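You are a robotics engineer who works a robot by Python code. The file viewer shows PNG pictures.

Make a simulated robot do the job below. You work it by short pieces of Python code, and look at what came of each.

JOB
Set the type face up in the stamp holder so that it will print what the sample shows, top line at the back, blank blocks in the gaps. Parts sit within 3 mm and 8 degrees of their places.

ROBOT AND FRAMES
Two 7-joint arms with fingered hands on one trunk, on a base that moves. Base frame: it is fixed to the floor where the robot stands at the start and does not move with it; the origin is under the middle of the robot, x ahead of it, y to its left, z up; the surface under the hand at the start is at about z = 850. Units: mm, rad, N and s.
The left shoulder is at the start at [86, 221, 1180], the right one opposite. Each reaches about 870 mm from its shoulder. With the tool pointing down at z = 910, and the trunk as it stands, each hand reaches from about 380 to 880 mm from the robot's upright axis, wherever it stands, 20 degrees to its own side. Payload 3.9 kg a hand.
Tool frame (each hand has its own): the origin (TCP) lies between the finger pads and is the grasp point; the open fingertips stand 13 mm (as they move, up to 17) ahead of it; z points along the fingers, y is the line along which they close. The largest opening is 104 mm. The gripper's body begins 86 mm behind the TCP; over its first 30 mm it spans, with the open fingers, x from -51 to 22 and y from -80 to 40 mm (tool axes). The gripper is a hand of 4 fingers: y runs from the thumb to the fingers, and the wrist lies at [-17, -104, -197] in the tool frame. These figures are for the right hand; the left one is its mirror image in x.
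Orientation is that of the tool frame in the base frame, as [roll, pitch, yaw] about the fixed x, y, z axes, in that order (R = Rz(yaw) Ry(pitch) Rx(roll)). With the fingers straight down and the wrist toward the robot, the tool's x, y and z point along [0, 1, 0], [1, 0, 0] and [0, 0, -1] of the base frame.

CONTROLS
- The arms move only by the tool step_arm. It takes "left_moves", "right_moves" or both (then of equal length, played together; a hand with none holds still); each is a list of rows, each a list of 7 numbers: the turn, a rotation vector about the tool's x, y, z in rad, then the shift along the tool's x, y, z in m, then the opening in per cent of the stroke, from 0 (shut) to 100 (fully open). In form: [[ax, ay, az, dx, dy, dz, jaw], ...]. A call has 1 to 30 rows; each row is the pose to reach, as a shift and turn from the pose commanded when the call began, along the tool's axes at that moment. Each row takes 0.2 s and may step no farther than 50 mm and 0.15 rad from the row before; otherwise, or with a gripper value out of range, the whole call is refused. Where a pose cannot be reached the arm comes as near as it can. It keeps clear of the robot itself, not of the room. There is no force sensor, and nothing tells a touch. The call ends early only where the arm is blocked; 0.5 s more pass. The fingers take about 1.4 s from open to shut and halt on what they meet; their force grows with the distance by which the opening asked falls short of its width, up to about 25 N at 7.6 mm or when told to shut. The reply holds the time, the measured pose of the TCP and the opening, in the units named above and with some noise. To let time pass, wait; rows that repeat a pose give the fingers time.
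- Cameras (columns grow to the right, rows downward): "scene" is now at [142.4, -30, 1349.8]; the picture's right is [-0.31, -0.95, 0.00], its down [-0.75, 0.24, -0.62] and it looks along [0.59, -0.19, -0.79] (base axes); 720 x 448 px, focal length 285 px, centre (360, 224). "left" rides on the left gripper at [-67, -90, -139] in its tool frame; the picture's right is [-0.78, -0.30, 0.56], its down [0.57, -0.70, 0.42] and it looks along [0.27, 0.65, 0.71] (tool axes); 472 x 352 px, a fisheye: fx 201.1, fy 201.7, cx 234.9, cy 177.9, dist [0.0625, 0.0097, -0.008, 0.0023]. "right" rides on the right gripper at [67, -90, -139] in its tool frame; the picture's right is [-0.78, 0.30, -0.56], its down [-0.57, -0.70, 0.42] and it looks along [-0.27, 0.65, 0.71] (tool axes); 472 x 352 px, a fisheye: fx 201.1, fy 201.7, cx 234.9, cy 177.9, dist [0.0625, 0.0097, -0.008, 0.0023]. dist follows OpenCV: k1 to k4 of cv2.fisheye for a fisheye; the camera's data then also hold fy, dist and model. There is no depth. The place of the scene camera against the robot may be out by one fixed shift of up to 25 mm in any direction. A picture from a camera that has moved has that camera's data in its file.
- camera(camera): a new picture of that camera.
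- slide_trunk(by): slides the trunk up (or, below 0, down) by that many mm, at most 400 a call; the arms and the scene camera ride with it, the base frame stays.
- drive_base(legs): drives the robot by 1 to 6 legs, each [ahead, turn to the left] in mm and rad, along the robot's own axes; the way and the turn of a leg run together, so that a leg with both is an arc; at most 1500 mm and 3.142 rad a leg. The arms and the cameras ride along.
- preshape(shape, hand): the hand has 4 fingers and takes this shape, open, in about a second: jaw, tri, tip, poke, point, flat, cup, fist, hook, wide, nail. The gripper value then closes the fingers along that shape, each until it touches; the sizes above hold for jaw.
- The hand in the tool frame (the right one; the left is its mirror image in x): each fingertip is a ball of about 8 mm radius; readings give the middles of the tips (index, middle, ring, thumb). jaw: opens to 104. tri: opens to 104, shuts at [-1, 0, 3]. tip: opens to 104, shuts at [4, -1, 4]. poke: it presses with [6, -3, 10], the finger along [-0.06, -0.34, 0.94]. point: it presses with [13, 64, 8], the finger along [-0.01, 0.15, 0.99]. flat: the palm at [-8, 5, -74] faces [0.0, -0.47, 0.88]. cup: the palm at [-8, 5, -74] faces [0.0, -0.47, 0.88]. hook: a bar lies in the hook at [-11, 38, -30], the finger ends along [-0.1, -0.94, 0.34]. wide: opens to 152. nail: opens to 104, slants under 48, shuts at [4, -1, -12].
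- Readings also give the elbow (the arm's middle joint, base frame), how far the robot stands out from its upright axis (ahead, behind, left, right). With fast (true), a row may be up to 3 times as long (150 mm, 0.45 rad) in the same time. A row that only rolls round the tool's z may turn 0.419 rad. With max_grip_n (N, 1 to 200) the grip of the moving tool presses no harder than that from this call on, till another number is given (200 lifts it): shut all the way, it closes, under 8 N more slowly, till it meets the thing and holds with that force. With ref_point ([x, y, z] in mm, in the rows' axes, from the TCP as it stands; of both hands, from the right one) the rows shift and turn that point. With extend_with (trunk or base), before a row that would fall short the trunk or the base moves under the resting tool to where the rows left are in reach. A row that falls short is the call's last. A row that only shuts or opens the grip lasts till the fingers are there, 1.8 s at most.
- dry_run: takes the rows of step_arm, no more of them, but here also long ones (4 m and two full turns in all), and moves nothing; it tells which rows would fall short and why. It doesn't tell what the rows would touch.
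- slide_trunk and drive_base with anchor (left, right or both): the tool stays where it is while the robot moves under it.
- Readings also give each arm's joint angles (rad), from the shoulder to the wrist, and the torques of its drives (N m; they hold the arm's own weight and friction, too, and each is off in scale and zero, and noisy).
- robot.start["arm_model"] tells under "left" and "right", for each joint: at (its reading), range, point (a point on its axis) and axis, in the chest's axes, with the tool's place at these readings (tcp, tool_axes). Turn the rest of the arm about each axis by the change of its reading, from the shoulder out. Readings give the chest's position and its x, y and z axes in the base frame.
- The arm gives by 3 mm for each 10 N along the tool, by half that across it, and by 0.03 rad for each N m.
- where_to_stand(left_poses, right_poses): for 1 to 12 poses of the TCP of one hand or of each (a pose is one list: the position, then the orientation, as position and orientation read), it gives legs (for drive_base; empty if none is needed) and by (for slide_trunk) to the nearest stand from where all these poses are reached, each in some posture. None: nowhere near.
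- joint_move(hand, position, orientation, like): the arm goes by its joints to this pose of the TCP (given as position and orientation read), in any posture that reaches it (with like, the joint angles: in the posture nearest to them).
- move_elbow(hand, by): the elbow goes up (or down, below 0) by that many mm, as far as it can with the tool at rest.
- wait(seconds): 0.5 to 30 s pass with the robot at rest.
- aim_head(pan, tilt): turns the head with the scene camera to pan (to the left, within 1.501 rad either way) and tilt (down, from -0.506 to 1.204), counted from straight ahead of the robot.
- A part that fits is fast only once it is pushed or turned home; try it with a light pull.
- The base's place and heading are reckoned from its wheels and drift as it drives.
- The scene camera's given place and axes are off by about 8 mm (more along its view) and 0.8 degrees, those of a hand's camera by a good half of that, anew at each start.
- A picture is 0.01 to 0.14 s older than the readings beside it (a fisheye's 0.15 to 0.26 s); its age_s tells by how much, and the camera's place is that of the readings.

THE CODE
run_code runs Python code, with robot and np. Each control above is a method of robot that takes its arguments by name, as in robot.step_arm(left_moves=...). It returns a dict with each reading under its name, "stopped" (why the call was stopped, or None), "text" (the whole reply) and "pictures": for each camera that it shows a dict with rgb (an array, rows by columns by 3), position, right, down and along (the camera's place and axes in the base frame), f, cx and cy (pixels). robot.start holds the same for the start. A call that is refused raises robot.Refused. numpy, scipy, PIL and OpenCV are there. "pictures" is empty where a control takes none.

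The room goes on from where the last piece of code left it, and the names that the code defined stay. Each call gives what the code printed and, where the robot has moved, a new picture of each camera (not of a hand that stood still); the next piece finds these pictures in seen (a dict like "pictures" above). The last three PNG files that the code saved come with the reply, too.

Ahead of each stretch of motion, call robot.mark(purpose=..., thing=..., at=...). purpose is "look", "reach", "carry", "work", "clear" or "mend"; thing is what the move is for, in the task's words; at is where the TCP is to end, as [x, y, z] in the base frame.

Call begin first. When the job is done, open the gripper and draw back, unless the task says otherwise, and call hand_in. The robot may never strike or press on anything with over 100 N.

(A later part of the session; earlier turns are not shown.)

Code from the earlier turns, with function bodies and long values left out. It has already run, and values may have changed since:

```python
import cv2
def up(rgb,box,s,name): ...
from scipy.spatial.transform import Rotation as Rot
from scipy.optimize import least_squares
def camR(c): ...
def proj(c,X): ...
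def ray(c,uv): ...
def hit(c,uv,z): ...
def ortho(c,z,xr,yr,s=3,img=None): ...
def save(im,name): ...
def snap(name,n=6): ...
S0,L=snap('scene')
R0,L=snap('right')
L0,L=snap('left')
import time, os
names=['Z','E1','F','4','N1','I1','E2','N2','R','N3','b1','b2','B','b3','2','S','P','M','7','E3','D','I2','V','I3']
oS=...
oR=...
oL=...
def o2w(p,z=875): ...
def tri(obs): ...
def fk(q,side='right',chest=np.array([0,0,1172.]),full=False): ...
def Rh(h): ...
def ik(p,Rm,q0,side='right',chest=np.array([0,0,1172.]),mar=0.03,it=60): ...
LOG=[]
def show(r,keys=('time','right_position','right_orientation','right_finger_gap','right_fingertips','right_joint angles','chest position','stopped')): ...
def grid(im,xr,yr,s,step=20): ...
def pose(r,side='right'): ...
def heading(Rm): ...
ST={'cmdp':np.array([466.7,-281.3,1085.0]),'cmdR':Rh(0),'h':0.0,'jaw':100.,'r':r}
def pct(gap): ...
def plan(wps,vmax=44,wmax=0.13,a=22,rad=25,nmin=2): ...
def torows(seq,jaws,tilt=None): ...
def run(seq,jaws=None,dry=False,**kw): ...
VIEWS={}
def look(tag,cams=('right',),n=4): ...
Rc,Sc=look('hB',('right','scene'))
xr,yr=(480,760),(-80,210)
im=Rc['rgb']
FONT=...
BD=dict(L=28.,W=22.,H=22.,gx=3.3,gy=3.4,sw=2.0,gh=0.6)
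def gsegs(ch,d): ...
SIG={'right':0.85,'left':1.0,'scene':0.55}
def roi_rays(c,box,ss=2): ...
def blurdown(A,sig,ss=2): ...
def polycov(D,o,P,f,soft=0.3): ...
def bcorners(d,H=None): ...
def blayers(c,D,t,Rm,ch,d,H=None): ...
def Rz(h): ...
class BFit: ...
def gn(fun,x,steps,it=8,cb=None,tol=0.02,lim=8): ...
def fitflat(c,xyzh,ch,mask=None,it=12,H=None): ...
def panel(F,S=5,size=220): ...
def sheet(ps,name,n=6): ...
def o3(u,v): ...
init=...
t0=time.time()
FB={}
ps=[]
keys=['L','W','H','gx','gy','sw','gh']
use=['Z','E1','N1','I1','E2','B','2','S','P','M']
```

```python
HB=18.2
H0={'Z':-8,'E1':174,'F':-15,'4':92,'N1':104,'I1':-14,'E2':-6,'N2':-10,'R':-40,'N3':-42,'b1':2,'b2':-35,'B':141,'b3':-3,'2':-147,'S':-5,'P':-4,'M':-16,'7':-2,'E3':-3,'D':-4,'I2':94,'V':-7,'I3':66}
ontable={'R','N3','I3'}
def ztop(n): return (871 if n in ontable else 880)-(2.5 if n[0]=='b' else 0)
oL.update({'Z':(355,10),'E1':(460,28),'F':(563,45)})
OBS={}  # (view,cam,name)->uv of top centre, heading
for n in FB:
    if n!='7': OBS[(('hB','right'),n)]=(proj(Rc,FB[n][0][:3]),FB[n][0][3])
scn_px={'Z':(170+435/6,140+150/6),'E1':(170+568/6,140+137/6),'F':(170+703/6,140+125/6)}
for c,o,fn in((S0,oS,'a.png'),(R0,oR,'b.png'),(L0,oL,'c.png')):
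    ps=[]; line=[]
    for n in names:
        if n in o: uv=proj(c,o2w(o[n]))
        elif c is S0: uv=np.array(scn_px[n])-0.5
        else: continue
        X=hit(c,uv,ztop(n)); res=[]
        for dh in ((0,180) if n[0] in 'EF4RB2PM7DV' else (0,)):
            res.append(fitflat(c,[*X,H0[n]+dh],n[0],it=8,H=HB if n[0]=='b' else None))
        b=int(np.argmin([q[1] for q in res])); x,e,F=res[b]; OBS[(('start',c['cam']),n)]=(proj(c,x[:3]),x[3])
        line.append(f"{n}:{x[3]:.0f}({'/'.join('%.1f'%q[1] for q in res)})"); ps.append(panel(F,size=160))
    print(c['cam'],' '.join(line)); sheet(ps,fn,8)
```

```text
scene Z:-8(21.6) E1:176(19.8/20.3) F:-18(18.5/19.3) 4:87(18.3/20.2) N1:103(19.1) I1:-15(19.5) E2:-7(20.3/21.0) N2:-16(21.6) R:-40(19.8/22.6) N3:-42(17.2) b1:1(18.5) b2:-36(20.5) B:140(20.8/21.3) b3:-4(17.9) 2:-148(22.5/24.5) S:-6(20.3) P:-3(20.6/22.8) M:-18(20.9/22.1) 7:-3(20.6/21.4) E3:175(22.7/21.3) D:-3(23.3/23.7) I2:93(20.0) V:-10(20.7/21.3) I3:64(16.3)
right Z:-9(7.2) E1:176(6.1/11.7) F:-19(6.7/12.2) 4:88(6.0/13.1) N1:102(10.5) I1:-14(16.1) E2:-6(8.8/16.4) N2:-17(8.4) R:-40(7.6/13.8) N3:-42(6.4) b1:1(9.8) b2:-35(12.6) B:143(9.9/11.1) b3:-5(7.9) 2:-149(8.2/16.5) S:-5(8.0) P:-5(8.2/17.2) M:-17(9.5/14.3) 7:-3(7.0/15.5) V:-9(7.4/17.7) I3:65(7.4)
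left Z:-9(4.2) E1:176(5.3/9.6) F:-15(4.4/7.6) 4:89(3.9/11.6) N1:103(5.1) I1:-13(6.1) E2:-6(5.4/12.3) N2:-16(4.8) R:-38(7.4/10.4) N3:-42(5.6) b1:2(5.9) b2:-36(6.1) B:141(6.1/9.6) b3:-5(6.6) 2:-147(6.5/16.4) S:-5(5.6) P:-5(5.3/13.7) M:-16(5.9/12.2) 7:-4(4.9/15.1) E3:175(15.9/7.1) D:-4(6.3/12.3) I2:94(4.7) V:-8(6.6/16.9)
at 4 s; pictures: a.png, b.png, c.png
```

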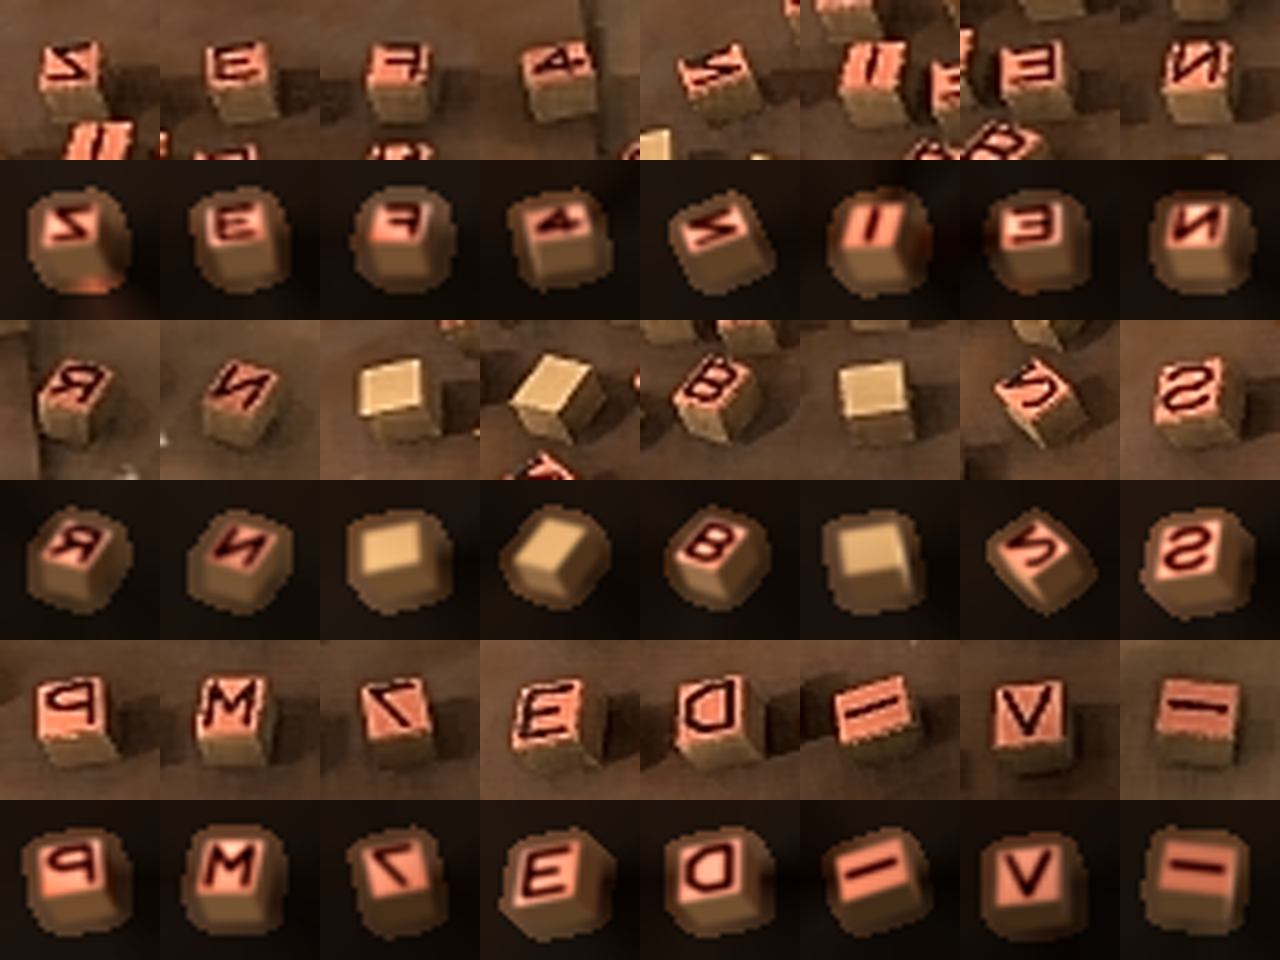

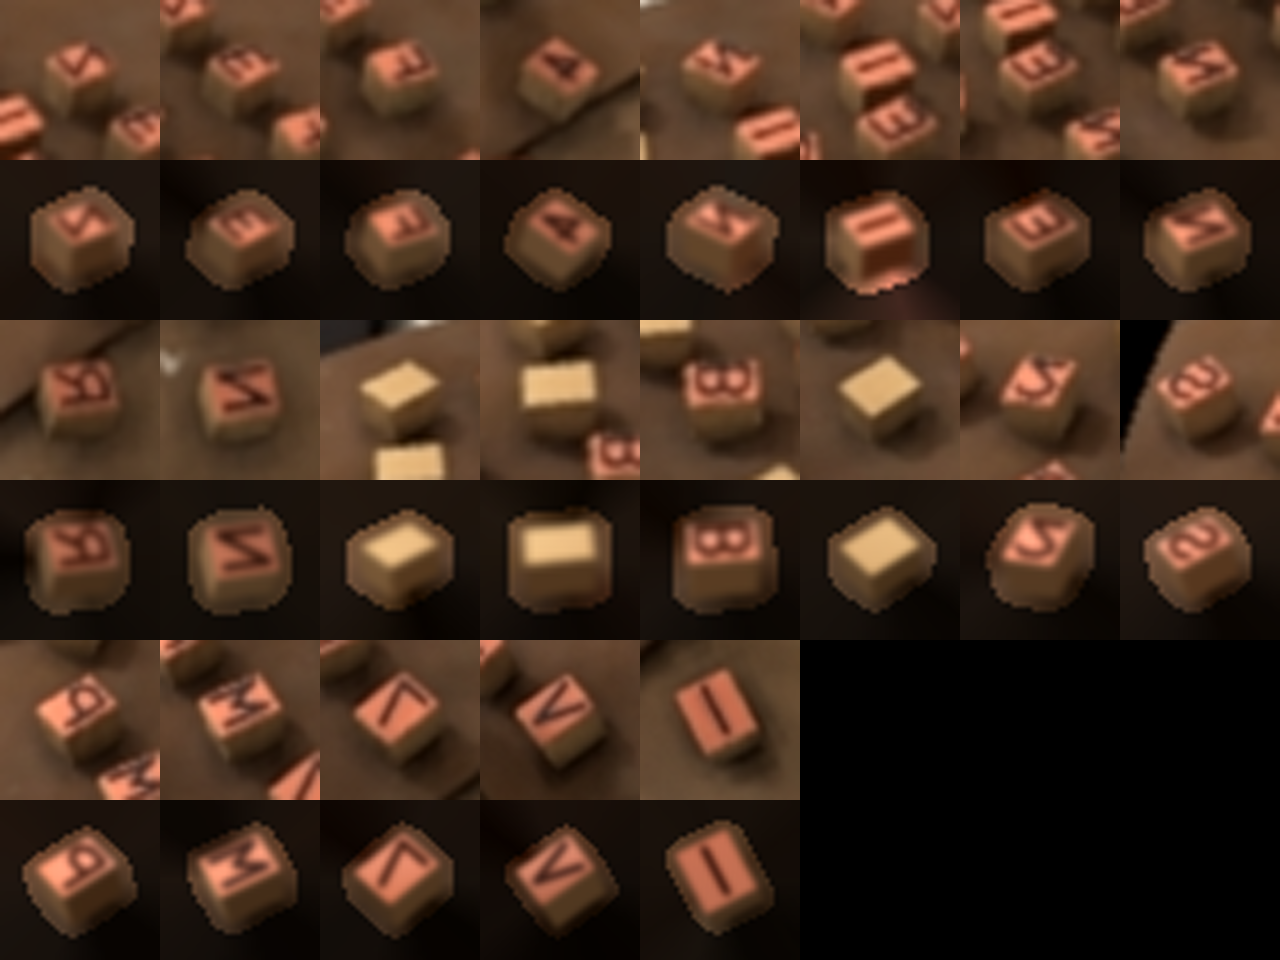

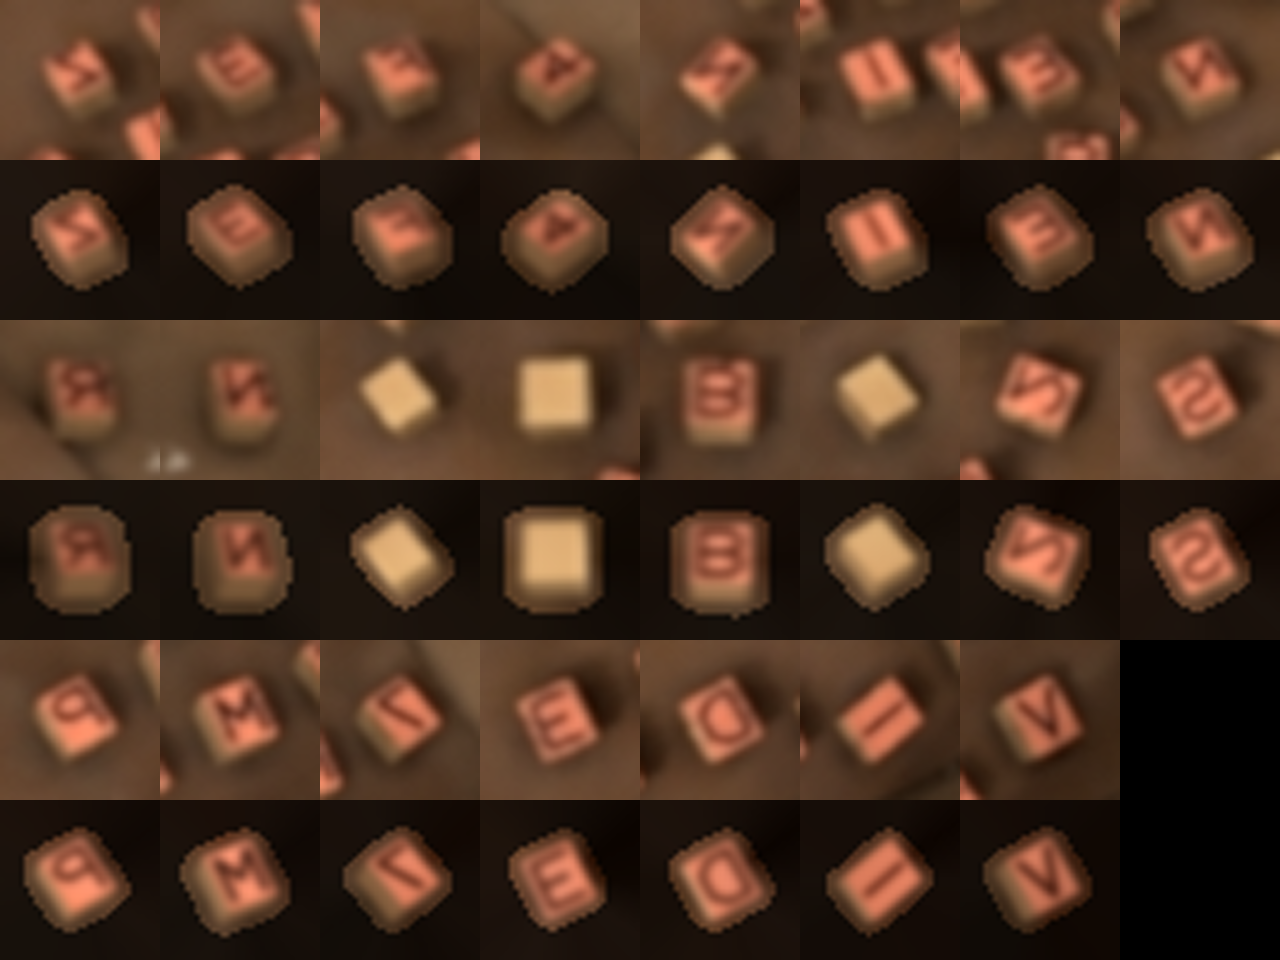

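```python
HD=dict(pl=28.5,pw=23.3,dp=10.)   # pocket length, width, depth
HP=dict(x=449.,y=-362.,z=868.,h=-20.6,px=27.,py=50.5)
def pocket(i,j,hp=None):
    hp=hp or HP   # i: row 0=back; j: column 0=left
    return np.array([hp['x'],hp['y'],hp['z']])+Rz(hp['h'])@np.array([(1-i)*hp['py'],(3-j)*hp['px'],0])
class PFit:
    def __init__(s,c,t,h,mask=None):
        s.c=c; s.R=Rz(h); s.t=np.array(t,float); s.sig=SIG[c['cam']]
        Q=np.array([[a*18.5,b*13.7,0] for a,b in((1,1),(1,-1),(-1,-1),(-1,1))])@s.R.T+s.t; uv=proj(c,Q); hh,w=c['rgb'].shape[:2]
        s.box=(max(int(uv[:,0].min())-3,0),max(int(uv[:,1].min())-3,0),min(int(uv[:,0].max())+5,w),min(int(uv[:,1].max())+5,hh)); x0,y0,x1,y1=s.box
        s.D=roi_rays(c,s.box)@s.R; s.I=c['rgb'][y0:y1,x0:x1].astype(float).mean(-1); s.ext=np.ones(s.I.shape,bool) if mask is None else mask[y0:y1,x0:x1]; s.setmask([0,0])
    def XY(s,x,z=0):
        o=s.R.T@(s.c['position']-s.t)-[x[0],x[1],0]; tt=(z-o[2])/s.D[...,2]; return o[0]+s.D[...,0]*tt,o[1]+s.D[...,1]*tt,o
    def setmask(s,x):
        X,Y,o=s.XY(x); s.full=blurdown((abs(X)<18)&(abs(Y)<HP['px']/2),0.1)>0.5; s.m=s.full&s.ext; s.w=np.ones(s.m.sum())
    def res(s,x,d=None,full=False):
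        d=d or HD; X,Y,o=s.XY(x); k=s.c['f']/np.linalg.norm(o)/0.6; st=lambda v:np.clip(v*k+0.5,0,1)
        Yw=(Y+HP['px']/2)%HP['px']-HP['px']/2
        ins=st(d['pl']/2-abs(X))*st(d['pw']/2-abs(Yw)); X2,Y2,_=s.XY(x,-d['dp']); Y2=Y2-(Y-Yw)
        ex=d['pl']/2-abs(X2); ey=d['pw']/2-abs(Y2); fl=st(ex)*st(ey)*ins
        wx=(ins-fl)*st((ey/(abs(Y2-Yw)+1e-3)-ex/(abs(X2-X)+1e-3))*5)
        near=np.exp(-np.clip(np.minimum(d['pl']/2-abs(X),d['pw']/2-abs(Yw)),0,99)/3)
        A=np.stack([blurdown(l,s.sig) for l in(1-ins,(1-ins)*X/15,(1-ins)*Y/15,fl,wx,ins-fl-wx,ins*near,fl*np.exp(-np.clip(np.minimum(ex,ey),0,99)/3))],-1)
        a=A[s.m]*s.w[:,None]; y=s.I[s.m]*s.w; co=np.linalg.solve(a.T@a+1e-3*np.eye(8),a.T@y)
        return A@co if full else y-a@co
    def fit(s,it=8):
        def cb(x,k):
            if k in(2,4): s.setmask(x)
            if k>=3: s.w=1/np.sqrt(1+((s.res(x,full=True)-s.I)[s.m]/10)**2)
        s.x,_=gn(s.res,[0,0],[.2,.2],it,cb,lim=6); s.p=s.t+s.R@[s.x[0],s.x[1],0]; s.e=np.sqrt(np.mean((s.res(s.x,full=True)-s.I)[s.m]**2)); return s.p
def ppanel(F,size=160):
    M=F.res(F.x,full=True); M[~F.m]*=0.3
    return np.vstack([cv2.resize(np.clip(a*1.4,0,255).astype(np.uint8),(size,size),interpolation=cv2.INTER_CUBIC) for a in (F.I,M)])
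def o4(u,v): return np.array([580-v/4,-220-u/4,868])
PF={}
for c,(a,b,cc),skip in((R0,((329,262),(187,637),(792,869)),{(0,2),(0,3),(0,4),(0,5),(1,3),(1,4)}),(S0,((417,191),(263,591),(908,841)),set())):
    a,b,cc=o4(*a),o4(*b),o4(*cc); ps=[]
    for i in range(3):
        for j in range(7):
            if (i,j) in skip: continue
            F=PFit(c,a+(b-a)*i/2+(cc-b)*j/6,-20.8); p=F.fit(); PF[(c['cam'],i,j)]=F; OBS[(('start',c['cam']),(i,j))]=(proj(c,p),None); ps.append(ppanel(F))
    if c is R0: sheet(ps,'a.png',8)
Fs=[F for k,F in PF.items() if k[0]=='right']
x,_=gn(lambda x:np.concatenate([F.res(F.x,dict(pl=x[0],pw=x[1],dp=x[2])) for F in Fs]),[28.5,23.3,10],[.2,.2,.5]); print(x,[round(F.e,1) for F in Fs])
```

```text
[28.11903425 23.03869719  8.60817638] [np.float64(4.1), np.float64(4.0), np.float64(4.7), np.float64(5.8), np.float64(4.4), np.float64(4.3), np.float64(4.9), np.float64(4.3), np.float64(5.9), np.float64(6.8), np.float64(5.2), np.float64(5.5), np.float64(5.6), np.float64(4.9), np.float64(4.6)]
at 4 s; pictures: a.png
```

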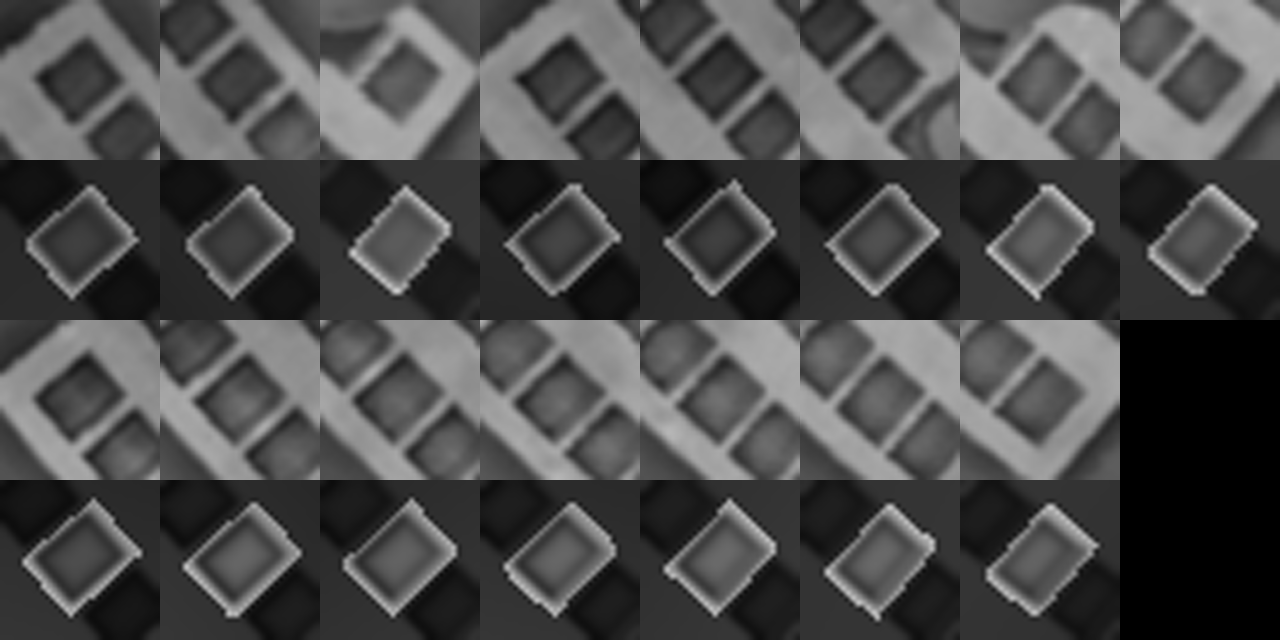

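```python
def corr(c,m,v=None):
    d=dict(c); m=np.array(m) if v is None else np.array(m)+v
    C=camR(c); U,_,Vt=np.linalg.svd(C); C=U@Vt
    d['position']=c['position']+C.T@m[:3]; C2=Rot.from_rotvec(np.radians(m[3:])).as_matrix()@C
    d['right'],d['down'],d['along']=C2; return d
CAL={'right':np.zeros(6),'left':np.zeros(6),'scene':np.zeros(6)}; VN={}
BL={n:np.r_[(FB[n][0][:2] if n in FB else hit(S0,OBS[(('start','scene'),n)][0],ztop(n))[:2]),ztop(n),0] for n in names}
ZZ=np.array([880.,871.,2.5]); EXTRA=[]
def BA(verbose=True,sv=(0.7,0.12)):
    global ZZ
    vk=sorted({k[0] for k in OBS}); cams=['right','left','scene']
    byv={v:[(k[1],OBS[k][0]) for k in OBS if k[0]==v] for v in vk}
    hk=['x','y','z','h','px','py']
    x0=np.r_[np.concatenate([CAL[c] for c in cams]),ZZ,[HP[k] for k in hk],np.concatenate([BL[n][:2] for n in names]),np.concatenate([VN.get(v,np.zeros(6)) for v in vk])]
    nb=27+2*len(names)
    def unpack(x):
        cal={c:x[6*i:6*i+6] for i,c in enumerate(cams)}; zz=x[18:21]; hp=dict(zip(hk,x[21:27]))
        P={n:np.r_[x[27+2*i:29+2*i],(zz[1] if n in ontable else zz[0])-(zz[2] if n[0]=='b' else 0)] for i,n in enumerate(names)}
        Rr=Rz(hp['h'])
        for i in range(3):
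            for j in range(7): P[(i,j)]=np.array([hp['x'],hp['y'],hp['z']])+Rr@np.array([(1-i)*hp['py'],(3-j)*hp['px'],0])
        return cal,zz,hp,P,{v:x[nb+6*i:nb+6*i+6] for i,v in enumerate(vk)}
    def fun(x,det=False):
        cal,zz,hp,P,vn=unpack(x); out=[]; dd={}
        for v in vk:
            c=corr(VIEWS[v],cal[v[1]],vn[v]); e=proj(c,np.array([P[n] for n,_ in byv[v]]))-np.array([u for _,u in byv[v]]); dd[v]=e
            e=e/0.25; out.append((e/(1+(e/2.5)**2)**0.25).ravel()); out.append(vn[v]/np.repeat(sv,3))
        out+=[cal['right']/np.repeat([3,.35],3),cal['left']/np.repeat([3,.35],3),cal['scene']/np.repeat([15,.6],3)]
        for f in EXTRA: out.append(f(cal,zz,hp,P,vn))
        return dd if det else np.concatenate(out)
    s=least_squares(fun,x0,method='lm',x_scale=1.0); cal,ZZ,hp,P,vn=unpack(s.x); sd=np.sqrt(np.diag(np.linalg.inv(s.jac.T@s.jac)))
    CAL.update(cal); HP.update(hp); VN.update(vn)
    for n in names:
        hs=np.radians([OBS[k][1] for k in OBS if k[1]==n and k[0][1]!='scene'] or [OBS[k][1] for k in OBS if k[1]==n]); BL[n]=np.r_[P[n],np.degrees(np.angle(np.exp(1j*hs).mean()))]
    if verbose:
        for i,c in enumerate(cams): print(c,cal[c].round(2),'sd',sd[6*i:6*i+6].round(2))
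        print('z',ZZ.round(1),sd[18:21].round(1),{k:round(float(v),2) for k,v in hp.items()},sd[21:27].round(2))
        for v,e in fun(s.x,True).items(): print(v,len(e),'rms',np.sqrt((e**2).mean()).round(2),vn[v].round(2))
BA()
def CC(c): return corr(c,CAL[c['cam']],VN.get((c['tag'],c['cam'])))
print({n:BL[n].round(1).tolist() for n in names})
def tips(c,name,box=(180,130,300,290),S=8):
    r=c['r']; p,Rm=pose(r); cc=CC(c); x0,y0,x1,y1=box
    im=cv2.resize(np.clip(255*(c['rgb'][y0:y1,x0:x1]/255)**0.7,0,255).astype(np.uint8),None,fx=S,fy=S,interpolation=cv2.INTER_CUBIC)
    for k,col in((c,(255,0,0)),(cc,(0,255,0))):
        for t in r['right_fingertips']:
            X=p+Rm@t; d=X-k['position']; d/=np.linalg.norm(d); a=np.cross(d,[0,0,1]); a/=np.linalg.norm(a); b=np.cross(d,a); th=np.linspace(0,6.3,40)[:,None]
            uv=(proj(k,X+8*(a*np.cos(th)+b*np.sin(th)))-[x0,y0]+0.5)*S; cv2.polylines(im,[uv.astype(np.int32)],False,col,1)
    save(im,name)
tips(Rc,'a.png'); tips(VIEWS[('start','right')],'b.png',(180,130,300,310),7)
```

```text
right [ 3.46 -1.79  0.54  0.18 -0.08 -0.28] sd [2.17 2.13 1.98 0.15 0.15 0.16]
left [ 1.37  3.95 -1.59  0.15 -0.39 -0.22] sd [2.21 2.26 2.23 0.21 0.21 0.2 ]
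scene [-3.780e+00  5.830e+00  2.672e+01  4.500e-01 -1.000e-02 -2.000e-02] sd [2.76 2.92 2.6  0.16 0.18 0.19]
z [880.6 872.2   1.7] [2.6 2.7 0.4] {'x': 441.17, 'y': -363.12, 'z': 868.79, 'h': -21.3, 'px': 27.07, 'py': 50.13} [2.12 2.07 2.88 0.19 0.13 0.25]
('hB', 'right') 12 rms 0.06 [-0.03  0.   -0.16  0.05 -0.01 -0.05]
('start', 'left') 23 rms 0.11 [ 0.07  0.22 -0.09  0.02 -0.05 -0.03]
('start', 'right') 36 rms 0.09 [ 0.22 -0.1   0.19 -0.03  0.    0.01]
('start', 'scene') 45 rms 0.15 [-0.01  0.01  0.06  0.02 -0.   -0.  ]
{'Z': [732.4, 73.0, 880.6, -8.6], 'E1': [723.7, 21.9, 880.6, 175.8], 'F': [714.6, -29.6, 880.6, -16.8], '4': [684.7, -99.6, 880.6, 88.4], 'N1': [692.5, 119.5, 880.6, 102.7], 'I1': [676.3, 66.4, 880.6, -13.5], 'E2': [656.5, 33.4, 880.6, -6.0], 'N2': [647.6, -17.9, 880.6, -16.1], 'R': [617.6, -119.5, 872.2, -38.7], 'N3': [576.3, -165.2, 872.2, -41.9], 'b1': [648.1, 150.2, 879.0, 1.5], 'b2': [616.6, 103.0, 879.0, -35.0], 'B': [608.8, 51.7, 880.6, 141.7], 'b3': [580.8, -6.4, 879.0, -5.2], '2': [561.0, 109.5, 880.6, -147.7], 'S': [539.8, 158.8, 880.6, -5.0], 'P': [522.0, 56.3, 880.6, -5.0], 'M': [513.1, 5.0, 880.6, -16.1], '7': [504.4, -46.6, 880.6, -3.6], 'E3': [472.7, 170.3, 880.6, 175.0], 'D': [463.8, 119.1, 880.6, -4.1], 'I2': [441.7, 74.2, 880.6, 93.8], 'V': [446.1, 16.4, 880.6, -8.4], 'I3': [417.7, -112.8, 872.2, 65.0]}
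at 4 s; pictures: a.png, b.png
```

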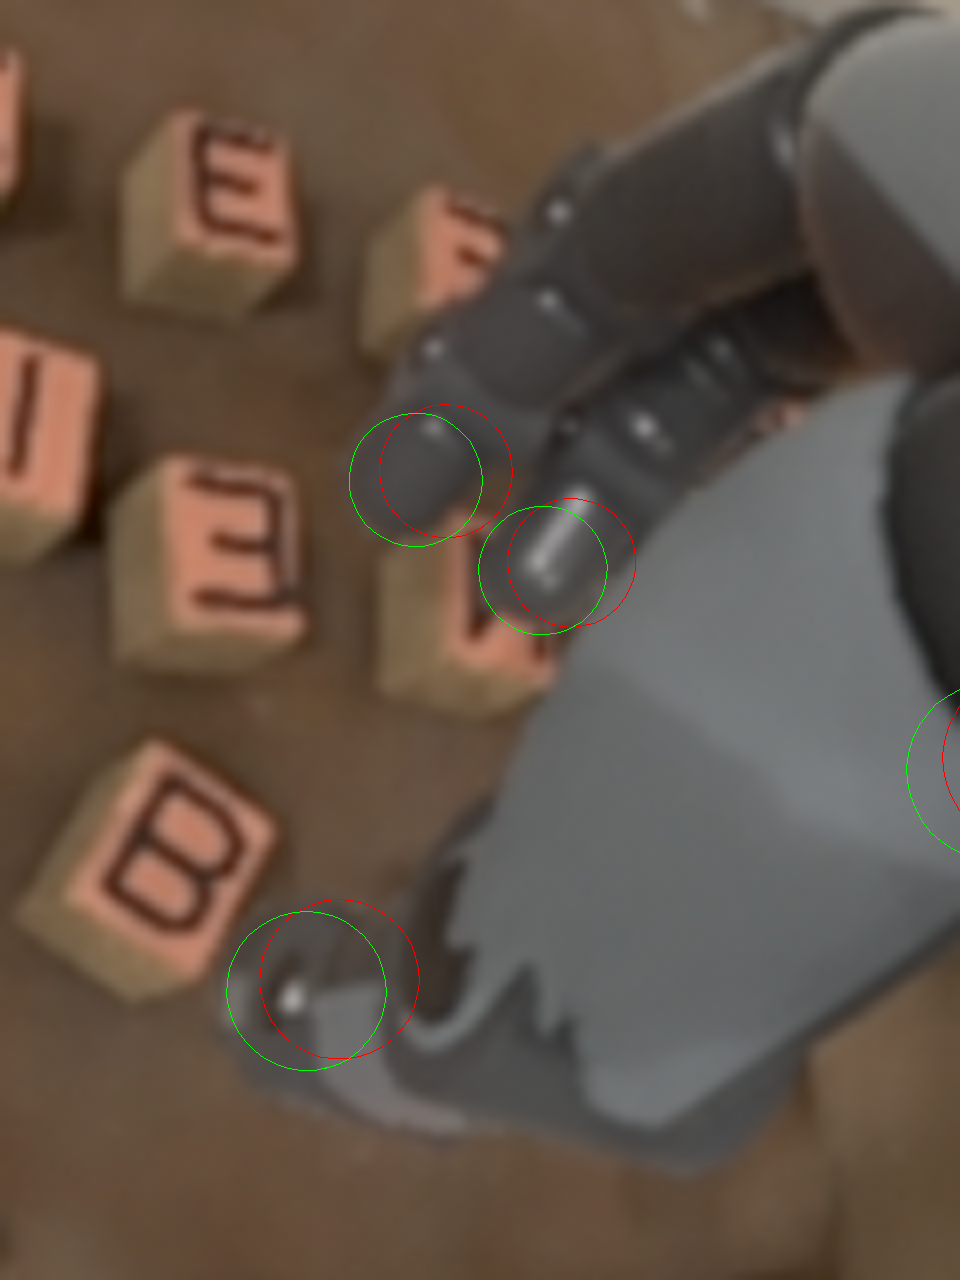

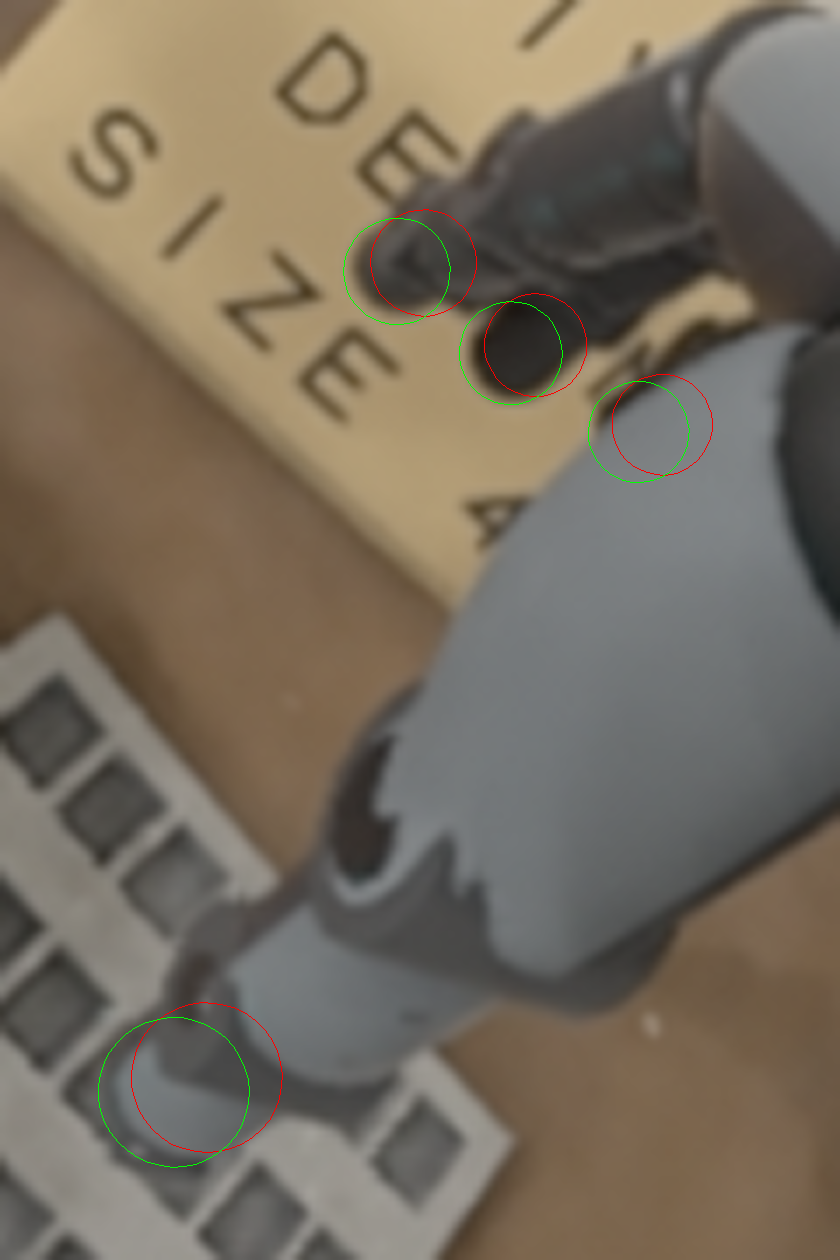

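```python
sS=CC(S0); sR=CC(R0); hR=CC(Rc); hS=CC(Sc)
TL=tri([(sS,(348,64)),(sR,(239.5,75.2)),(hR,(354.5,97.7))]); TR=tri([(hS,(478.1,54.8)),(hR,(397,149.5))]); BLc=hit(sS,np.array([355.5,166.5]),851.5); BR=hit(sS,np.array([471,155.5]),851.5)
print('card',TL.round(),TR.round(),BLc.round(),BR.round())
CARD=np.array([BLc,BR,TR,TL])
def dry(wps,jaw=30):
    seq=[(np.array(p,float),h) for p,h in wps]; prev=(ST['cmdp'],ST['h']); out=[]
    for p,h in seq:
        n=max(1,int(np.ceil(abs(h-prev[1])/40)))
        out+=[(prev[0]+(p-prev[0])*k/n,prev[1]+(h-prev[1])*k/n) for k in range(1,n+1)]; prev=(p,h)
    t=robot.dry_run(right_moves=torows(out,[jaw]*len(out)))['text']; return len(out),t.split('right fingertips')[0].strip()
pb=pocket(0,6); print(pb)
B=BL['B'][:3]
for hg,hp_ in((-38.3,158.7),(-38.3,-201.3),(51.7,-111.3)):
    print(hg,hp_,dry([(B+[0,0,40],hg),(B,hg),(B+[0,0,45],hg),(pb+[0,0,50],hp_),(pb+[0,0,12],hp_)]))
```

```text
card [ 792. -208. 1043.] [ 739. -504. 1044.] [ 676. -188.  852.] [ 624. -483.  852.]
[ 458.37737841 -456.99460346  868.79463511]
-38.3 158.7 (9, 'right hand would fall short: row 8, 9 (row 8: joint 3, 7 at its end (1 is at the shoulder); short by 18.0 mm and 0.995 rad; another posture of the arm reaches the last pose; with extend_with the robot looks for a place from which the rows are in reach)')
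-38.3 -201.3 (9, 'right hand would fall short: row 7, 8, 9 (row 7: joint 3, 7 at its end (1 is at the shoulder); short by 95.0 mm and 0.506 rad; another posture of the arm reaches the last pose; with extend_with the robot looks for a place from which the rows are in reach)')
51.7 -111.3 (11, 'every row is in reach')
at 4 s; pictures: scene
```

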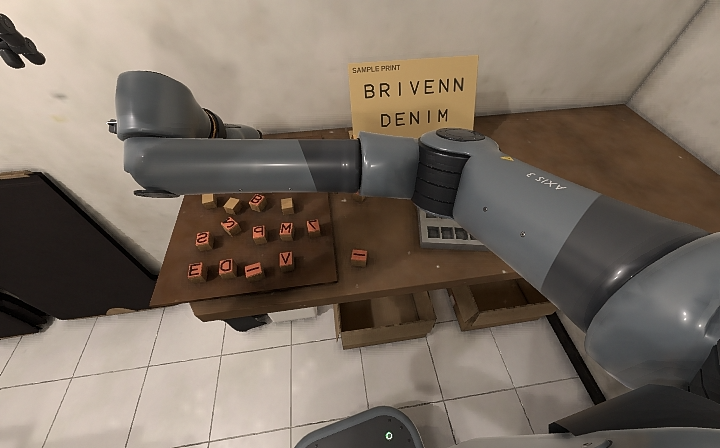

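```python
def test(n,hg,ij,hp_,via=None):
    B=BL[n][:3]; pb=pocket(*ij)
    w=[(B+[0,0,40],hg),(B,hg),(B+[0,0,45],hg)]+(via or [])+[(pb+[0,0,45],hp_),(pb+[0,0,12],hp_)]
    k,t=dry(w); print(n,hg,ij,hp_,k,t[:170])
test('2',-57.7,(2,0),68.7); test('2',122.3,(2,0),-111.3); test('2',32.3,(2,0),158.7)
for ij in((0,2),(1,4),(2,3)):
    test('E1',-4.2,ij,158.7); test('E1',-4.2,ij,-201.3); test('E3',85,ij,-111.3); test('E3',175,ij,-21.3)
test('E1',85.8,(0,2),-111.3); test('4',88.4,(2,1),-21.3); test('4',-1.6,(2,1),-111.3); test('N1',12.7,(0,0),68.7); test('N1',102.7,(0,0),-21.3); test('N1',-77.3,(0,0),-21.3)
test('Z',-8.6,(2,4),-21.3); test('b1',1.5,(2,2),-21.3); test('I2',93.8,(2,5),-21.3); test('I3',65,(2,5),-21.3); test('S',-5,(2,6),-21.3); test('D',-4,(1,5),-21.3); test('b2',-35,(1,0),-21.3)
```

```text
2 -57.7 (2, 0) 68.7 8 every row is in reach
2 122.3 (2, 0) -111.3 13 right hand would fall short: row 12, 13 (row 12: joint 6, 7 at its end (1 is at the shoulder); short by 26.0 mm and 0.279 rad; another posture of the arm reaches the last
2 32.3 (2, 0) 158.7 9 right hand would fall short: row 8, 9 (row 8: the arm would meet the robot's body; short by 42.0 mm and 2.374 rad; another posture of the arm reaches the last pose; with 
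E1 -4.2 (0, 2) 158.7 9 right hand would fall short: row 8, 9 (row 8: joint 6, 7 at its end (1 is at the shoulder); short by 21.0 mm and 1.396 rad; another posture of the arm reaches the last po
E1 -4.2 (0, 2) -201.3 9 right hand would fall short: row 7, 8, 9 (row 7: joint 3, 7 at its end (1 is at the shoulder); short by 30.0 mm and 0.244 rad; another posture of the arm reaches the last
E3 85 (0, 2) -111.3 11 every row is in reach
E3 175 (0, 2) -21.3 14 right hand would fall short: row 6, 7, 8, 9, 12, 13, 14 (row 6: the arm would meet the robot's body; short by 9.0 mm and 1.676 rad; another posture of the arm reaches the
E1 -4.2 (1, 4) 158.7 9 right hand would fall short: row 8, 9 (row 8: joint 6, 7 at its end (1 is at the shoulder); short by 25.0 mm and 1.431 rad; another posture of the arm reaches the last po
E1 -4.2 (1, 4) -201.3 9 right hand would fall short: row 7, 8, 9 (row 7: joint 3, 7 at its end (1 is at the shoulder); short by 55.0 mm and 0.384 rad; another posture of the arm reaches the last
E3 85 (1, 4) -111.3 11 every row is in reach
E3 175 (1, 4) -21.3 14 right hand would fall short: row 6, 7, 8, 9, 12, 13, 14 (row 6: the arm would meet the robot's body; short by 9.0 mm and 1.676 rad; another posture of the arm reaches the
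E1 -4.2 (2, 3) 158.7 9 right hand would fall short: row 8, 9 (row 8: joint 2, 7 at its end (1 is at the shoulder); short by 27.0 mm and 1.553 rad; another posture of the arm reaches the last po
E1 -4.2 (2, 3) -201.3 9 right hand would fall short: row 7, 8, 9 (row 7: joint 3, 7 at its end (1 is at the shoulder); short by 66.0 mm and 0.471 rad; another posture of the arm reaches the last
E3 85 (2, 3) -111.3 11 right hand would fall short: row 9, 10, 11 (row 9: the arm would meet the robot's body; short by 29.0 mm and 0.192 rad; another posture of the arm reaches the last pose; 
E3 175 (2, 3) -21.3 14 right hand would fall short: row 6, 7, 8, 9, 12, 13, 14 (row 6: the arm would meet the robot's body; short by 9.0 mm and 1.676 rad; another posture of the arm reaches the
E1 85.8 (0, 2) -111.3 12 right hand would fall short: row 4, 5, 6 (row 4: the arm is stretched; short by 6.0 mm and 0.105 rad; another posture of the arm reaches the last pose; with extend_with t
4 88.4 (2, 1) -21.3 10 every row is in reach
4 -1.6 (2, 1) -111.3 7 right hand would fall short: row 6, 7 (row 6: joint 6, 7 at its end (1 is at the shoulder); short by 29.0 mm and 0.157 rad; another posture of the arm reaches the last po
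N1 12.7 (0, 0) 68.7 7 every row is in reach
N1 102.7 (0, 0) -21.3 11 right hand would fall short: row 4, 5, 6, 7 (row 4: the arm is stretched; short by 14.0 mm and 0.297 rad; another posture of the arm reaches the last pose; with extend_wi
N1 -77.3 (0, 0) -21.3 7 right hand would fall short: row 2, 3, 4, 5 (row 2: the arm is stretched; short by 44.0 mm and 0.297 rad; another posture of the arm reaches the last pose; with extend_wi
Z -8.6 (2, 4) -21.3 5 right hand would fall short: row 4 (row 4: the arm would meet the robot's body; short by 6.0 mm and 0.0 rad; another posture of the arm reaches the last pose; with extend
b1 1.5 (2, 2) -21.3 5 every row is in reach
I2 93.8 (2, 5) -21.3 10 right hand would fall short: row 8, 9, 10 (row 8: the arm would meet the robot's body; short by 83.0 mm and 0.349 rad; another posture of the arm reaches the last pose; w
I3 65 (2, 5) -21.3 9 right hand would fall short: row 6, 7, 8, 9 (row 6: the arm would meet the robot's body; short by 12.0 mm and 0.07 rad; another posture of the arm reaches the last pose; 
S -5 (2, 6) -21.3 5 right hand would fall short: row 4, 5 (row 4: the arm would meet the robot's body; short by 145.0 mm and 0.07 rad; another posture of the arm reaches the last pose; with 
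D -4 (1, 5) -21.3 5 every row is in reach
b2 -35 (1, 0) -21.3 5 every row is in reach
at 4 s; pictures: scene
```

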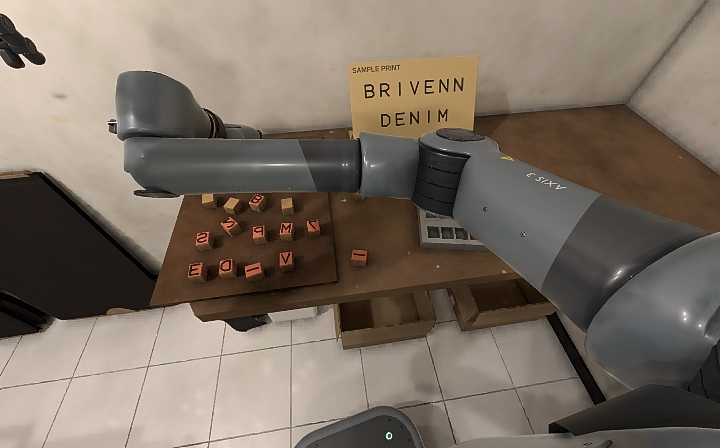

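```python
def Rq(q): return Rh(q[0])@Rot.from_rotvec(np.radians([q[1],q[2],0])).as_matrix()
def Q3(h): return np.array([h,0,0],float) if np.isscalar(h) else np.array(h,float)
ST['q']=Q3(ST['h'])
def plan(wps,vmax=44,wmax=0.13,a=22,rad=25,nmin=2,aend=None):
    pts=[np.r_[ST['cmdp'],ST['q']]]+[np.r_[np.array(p,float),Q3(h)] for p,h in wps]; dense=[pts[0]]; aend=aend or 0.7*a
    def seg(A,B):
        for t in np.linspace(0,1,41)[1:]: dense.append(A+(B-A)*t)
    cur=pts[0]
    for i in range(1,len(pts)-1):
        A,B,C=pts[i-1],pts[i],pts[i+1]; rr=rad if np.isscalar(rad) else rad[i-1]
        la=np.linalg.norm((B-A)[:3]); lc=np.linalg.norm((C-B)[:3]); da=min(rr,la*0.5); dc=min(max(rr,1e-3),lc*0.5)
        P0=B+(A-B)*da/max(la,1e-6); P2=B+(C-B)*dc/max(lc,1e-6); seg(cur,P0)
        for t in np.linspace(0,1,21)[1:]: dense.append((1-t)**2*P0+2*t*(1-t)*B+t*t*P2)
        cur=P2
    seg(cur,pts[-1]); D=np.array(dense); dd=np.diff(D,axis=0)
    s=np.r_[0,np.cumsum(np.maximum(np.linalg.norm(dd[:,:3],axis=1),np.radians(np.linalg.norm(dd[:,3:],axis=1))*vmax/wmax)+1e-9)]; Lt=s[-1]; n=nmin
    while True:
        v=np.array([min(vmax,a*(k+0.5),aend*(n-k-0.5)) for k in range(n)])
        if v.sum()>=Lt: break
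        n+=1
    ss=np.cumsum(v)*Lt/v.sum(); Q=np.stack([np.interp(ss,s,D[:,j]) for j in range(6)],1); Q[-1]=pts[-1]
    return [(q[:3],q[3:]) for q in Q]
def torows(seq,jaws):
    return [[float(x) for x in np.r_[Rot.from_matrix(ST['cmdR'].T@Rq(Q3(q))).as_rotvec(),ST['cmdR'].T@(p-ST['cmdp'])/1000,j]] for (p,q),j in zip(seq,jaws)]
TR_=[]
def run(seq,jaws=None,dry=False,**kw):
    if jaws is None: jaws=ST['jaw']
    if np.isscalar(jaws): jaws=[jaws]*len(seq)
    rows=torows(seq,jaws)
    if dry: return robot.dry_run(right_moves=rows)['text'].split('right fingertips')[0].strip()
    r=robot.step_arm(right_moves=rows,**kw); LOG.append({k:v for k,v in r.items() if k!='pictures'}); q=Q3(seq[-1][1])
    ST.update(cmdp=np.array(seq[-1][0],float),cmdR=Rq(q),q=q,h=float(q[0]),jaw=jaws[-1],r=r)
    p,Rm=pose(r)
    print('t',r['time'],'rows',len(rows),'p',p,'err',(p-ST['cmdp']).round(1),'rot',np.degrees(Rot.from_matrix(Rm@ST['cmdR'].T).as_rotvec()).round(2),'gap',r['right_finger_gap'],'chest',r['chest position'],'q',np.round(r['right_joint angles'],2))
    if r['stopped']: print('STOPPED',r['text'])
    return r
# nominal camera mount in the tool frame (mean of the readings so far)
MC=np.array([67.,-90.,-139.]); U,_,Vt=np.linalg.svd(np.mean([camR(VIEWS[k])@pose(VIEWS[k]['r'])[1] for k in(('start','right'),('hB','right'))],0)); MR=U@Vt
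def toolfrom(c):
    Rm=camR(c).T@MR; U,_,Vt=np.linalg.svd(Rm); Rm=U@Vt; return c['position']-Rm@MC,Rm
def look(tag,cams=('right',),n=4):
    out=[]
    for cn in cams:
        c,_=snap(cn,n); c['cam']=cn; c['r']={k:v for k,v in ST['r'].items() if k!='pictures'}; c['tag']=tag; c['cmd']=(ST['cmdp'].copy(),ST['cmdR'].copy()); VIEWS[(tag,cn)]=c; out.append(c)
        if cn=='right':
            p,Rm=toolfrom(c); print(' cam-derived tool - cmd',(p-ST['cmdp']).round(1),np.degrees(Rot.from_matrix(Rm@ST['cmdR'].T).as_rotvec()).round(2))
    return out[0] if len(out)==1 else out
for k in(('start','right'),('hB','right')): print(toolfrom(VIEWS[k])[0].round(1))
g=BL['b2'][:3]+Rh(-35)@[1.2,0,0]
robot.mark(purpose='reach',thing='blank block',at=g.round().tolist())
seq=plan([(g+[0,0,40],-35),(g+[0,0,21],-35)],rad=15); print(run(seq,pct(38),dry=True))
r=run(seq,pct(38)); c=look('pre_b2'); tips(c,'a.png')
```

```text
[ 468.2 -282.8 1086.4]
[612.7  51.7 945.7]
every row is in reach
t 5.1 rows 4 p [616.1 103.3 901.1] err [-1.2 -0.7  1.1] rot [-0.21  0.1  -0.28] gap 35.9 chest [0.6, 0.4, 1171.7] q [ 1.29  0.11 -1.27  1.21  0.65 -1.73  1.9 ]
 cam-derived tool - cmd [ 0.1 -0.5  1.7] [-0.16  0.   -0.27]
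at 5 s; pictures: scene, right, a.png
```

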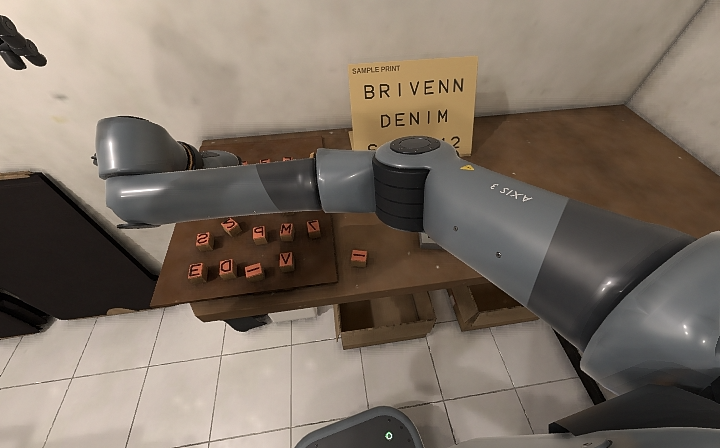

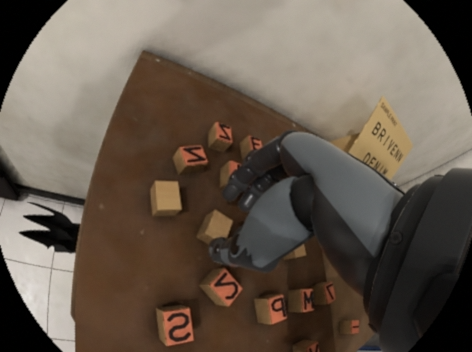

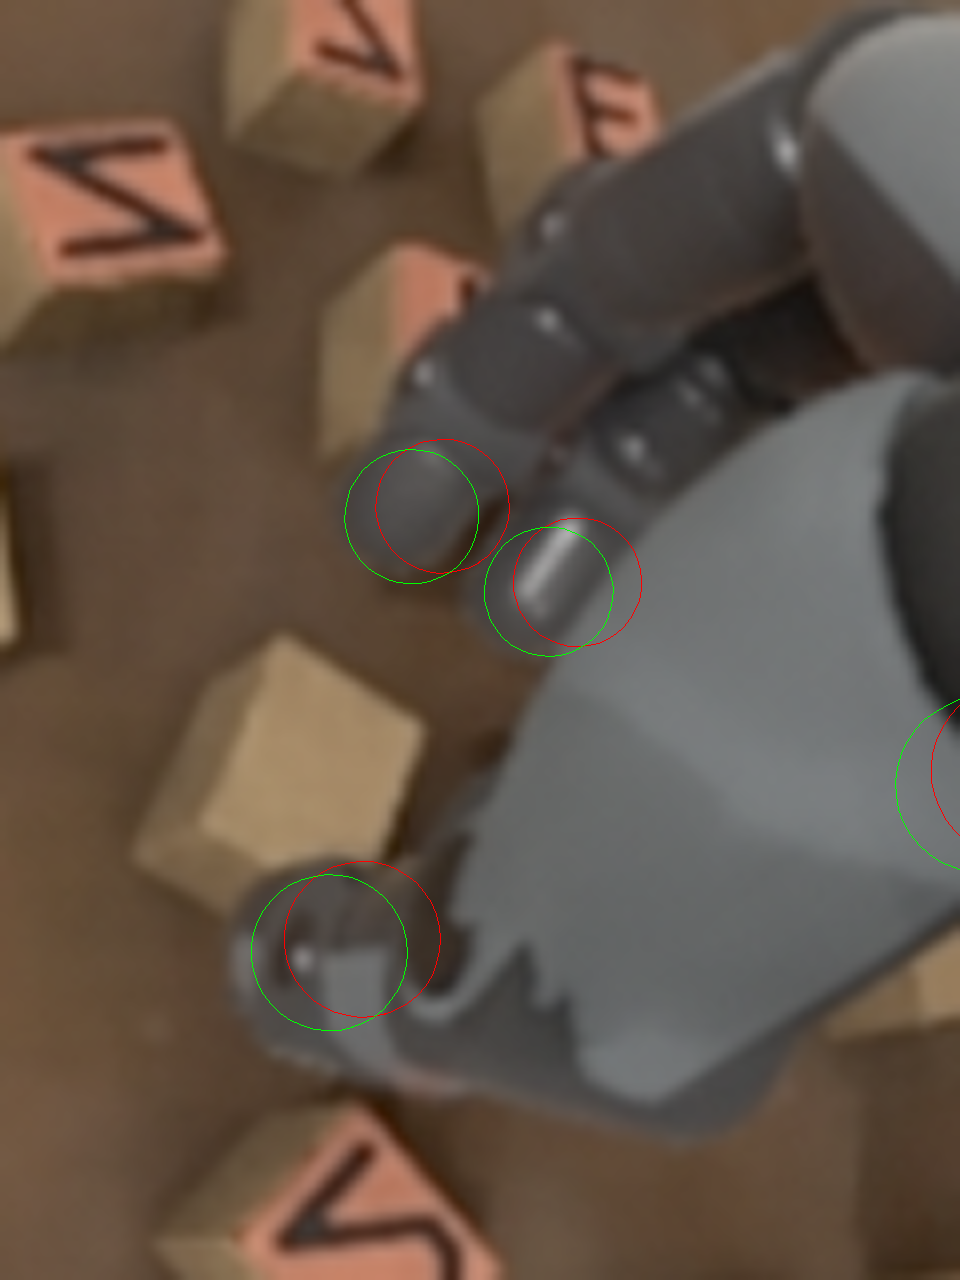

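```python
def greymask(c,dil=2):
    I=cv2.GaussianBlur(c['rgb'],(0,0),0.7); g=((I[...,0]-I[...,2])<0.22*I[...,0]+2)
    g=cv2.morphologyEx(g.astype(np.uint8),cv2.MORPH_OPEN,np.ones((3,3),np.uint8))
    return cv2.dilate(g,cv2.getStructuringElement(cv2.MORPH_ELLIPSE,(2*dil+1,)*2))>0
HANDPOLY=np.array([(219,193),(224,181),(234,168),(243,154),(252,148),(280,133),(292,128),(330,135),(400,170),(472,160),(472,352),(365,352),(360,290),(330,262),(312,240),(300,248),(286,259),(277,272),(264,275),(232,269),(212,265),(206,255),(207,244),(215,235),(229,233),(237,222),(243,213),(237,209),(235,204),(224,205)])
def handmask(poly=None):
    m=np.zeros((352,472),np.uint8); cv2.fillPoly(m,[(HANDPOLY if poly is None else poly).astype(np.int32)],1); return m>0
PRESENT=set(names)
def addblocks(c,which=None,mask=None,fn=None,maxd=330):
    cc=CC(c); key=(c['tag'],c['cam']); ps=[]; out={}
    if mask is None: mask=~(greymask(c)|handmask())&(c['rgb'].sum(-1)>25)
    for n in (which or [n for n in names if n in PRESENT]):
        uv=proj(cc,BL[n][:3])
        if not(20<uv[0]<452 and 20<uv[1]<335) or np.hypot(*(uv-[235,178]))>225 or np.linalg.norm(BL[n][:3]-cc['position'])>maxd: continue
        T,_=bcorners(BD); m=np.zeros((352,472),np.uint8); cv2.fillPoly(m,[proj(cc,T@Rz(BL[n][3]).T+BL[n][:3]).round().astype(np.int32)],1)
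        if mask[m>0].mean()<0.62: continue
        x,e,F=fitflat(cc,BL[n],n[0],mask=mask,it=8,H=HB if n[0]=='b' else None); out[n]=(x-BL[n]).round(1)[[0,1,3]].tolist()
        OBS[(key,n)]=(proj(cc,x[:3]),x[3]); ps.append(panel(F,size=160))
    if fn and ps: sheet(ps,fn,8)
    return out
# glyph pixels are dark and greyish too: keep only grey regions joined to the hand
def greymask(c,dil=2):
    I=cv2.GaussianBlur(c['rgb'],(0,0),0.7); g=((I[...,0]-I[...,2])<0.22*I[...,0]+2).astype(np.uint8)
    g=cv2.morphologyEx(g,cv2.MORPH_OPEN,np.ones((5,5),np.uint8))
    return cv2.dilate(g,cv2.getStructuringElement(cv2.MORPH_ELLIPSE,(2*dil+1,)*2))>0
print(addblocks(c,fn='a.png')); BA()
p,Rm=toolfrom(c); print('b2 in tool',(Rm.T@(BL['b2'][:3]-p)).round(1),BL['b2'].round(1),heading(Rm)); print(r['right_fingertips'])
im=np.clip(c['rgb']*1.4,0,255).astype(np.uint8).copy(); im=cv2.resize(im,None,fx=3,fy=3,interpolation=cv2.INTER_CUBIC); cv2.polylines(im,[HANDPOLY*3+1],True,(0,255,0),1); save(im,'b.png')
```

```text
{'Z': [0.6, 0.8, -0.5], 'N1': [0.3, 1.1, 0.3], 'b1': [-0.3, 1.4, -0.6], 'b2': [-0.2, 1.1, 0.2], '2': [-1.2, 1.1, -0.6], 'S': [-1.2, 1.6, -0.6], 'P': [-1.2, 0.7, -0.0], 'M': [-1.4, 0.3, -0.8], '7': [-1.4, -0.0, -0.7]}
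right [ 3.51 -2.34  1.22  0.16 -0.   -0.24] sd [2.15 2.1  1.95 0.14 0.13 0.14]
left [ 1.02  3.89 -1.62  0.19 -0.33 -0.19] sd [2.18 2.21 2.23 0.21 0.21 0.2 ]
scene [-3.860e+00  5.530e+00  2.701e+01  4.400e-01  6.000e-02  2.000e-02] sd [2.75 2.85 2.54 0.16 0.18 0.18]
z [880.8 872.3   1.7] [2.5 2.6 0.3] {'x': 442.14, 'y': -362.58, 'z': 868.74, 'h': -21.24, 'px': 27.06, 'py': 50.12} [2.06 2.01 2.75 0.18 0.11 0.23]
('hB', 'right') 12 rms 0.07 [-0.22  0.01 -1.13  0.07  0.03 -0.06]
('pre_b2', 'right') 9 rms 0.07 [ 0.14  0.08  1.16  0.   -0.02  0.02]
('start', 'left') 23 rms 0.1 [ 0.06  0.21 -0.09  0.02 -0.04 -0.02]
('start', 'right') 36 rms 0.09 [ 0.27 -0.22  0.04 -0.06 -0.01  0.  ]
('start', 'scene') 45 rms 0.15 [-0.01  0.01  0.06  0.02  0.    0.  ]
b2 in tool [ 0.1 -0.4 22.6] [617.1 103.8 879.1 -35. ] -35.26699156249685
[[9.3, 25.4, 3.5], [-11.3, 27.9, 3.4], [-30.1, -7.0, -53.8], [0.0, -27.7, 2.7]]
at 5 s; pictures: a.png, b.png
```

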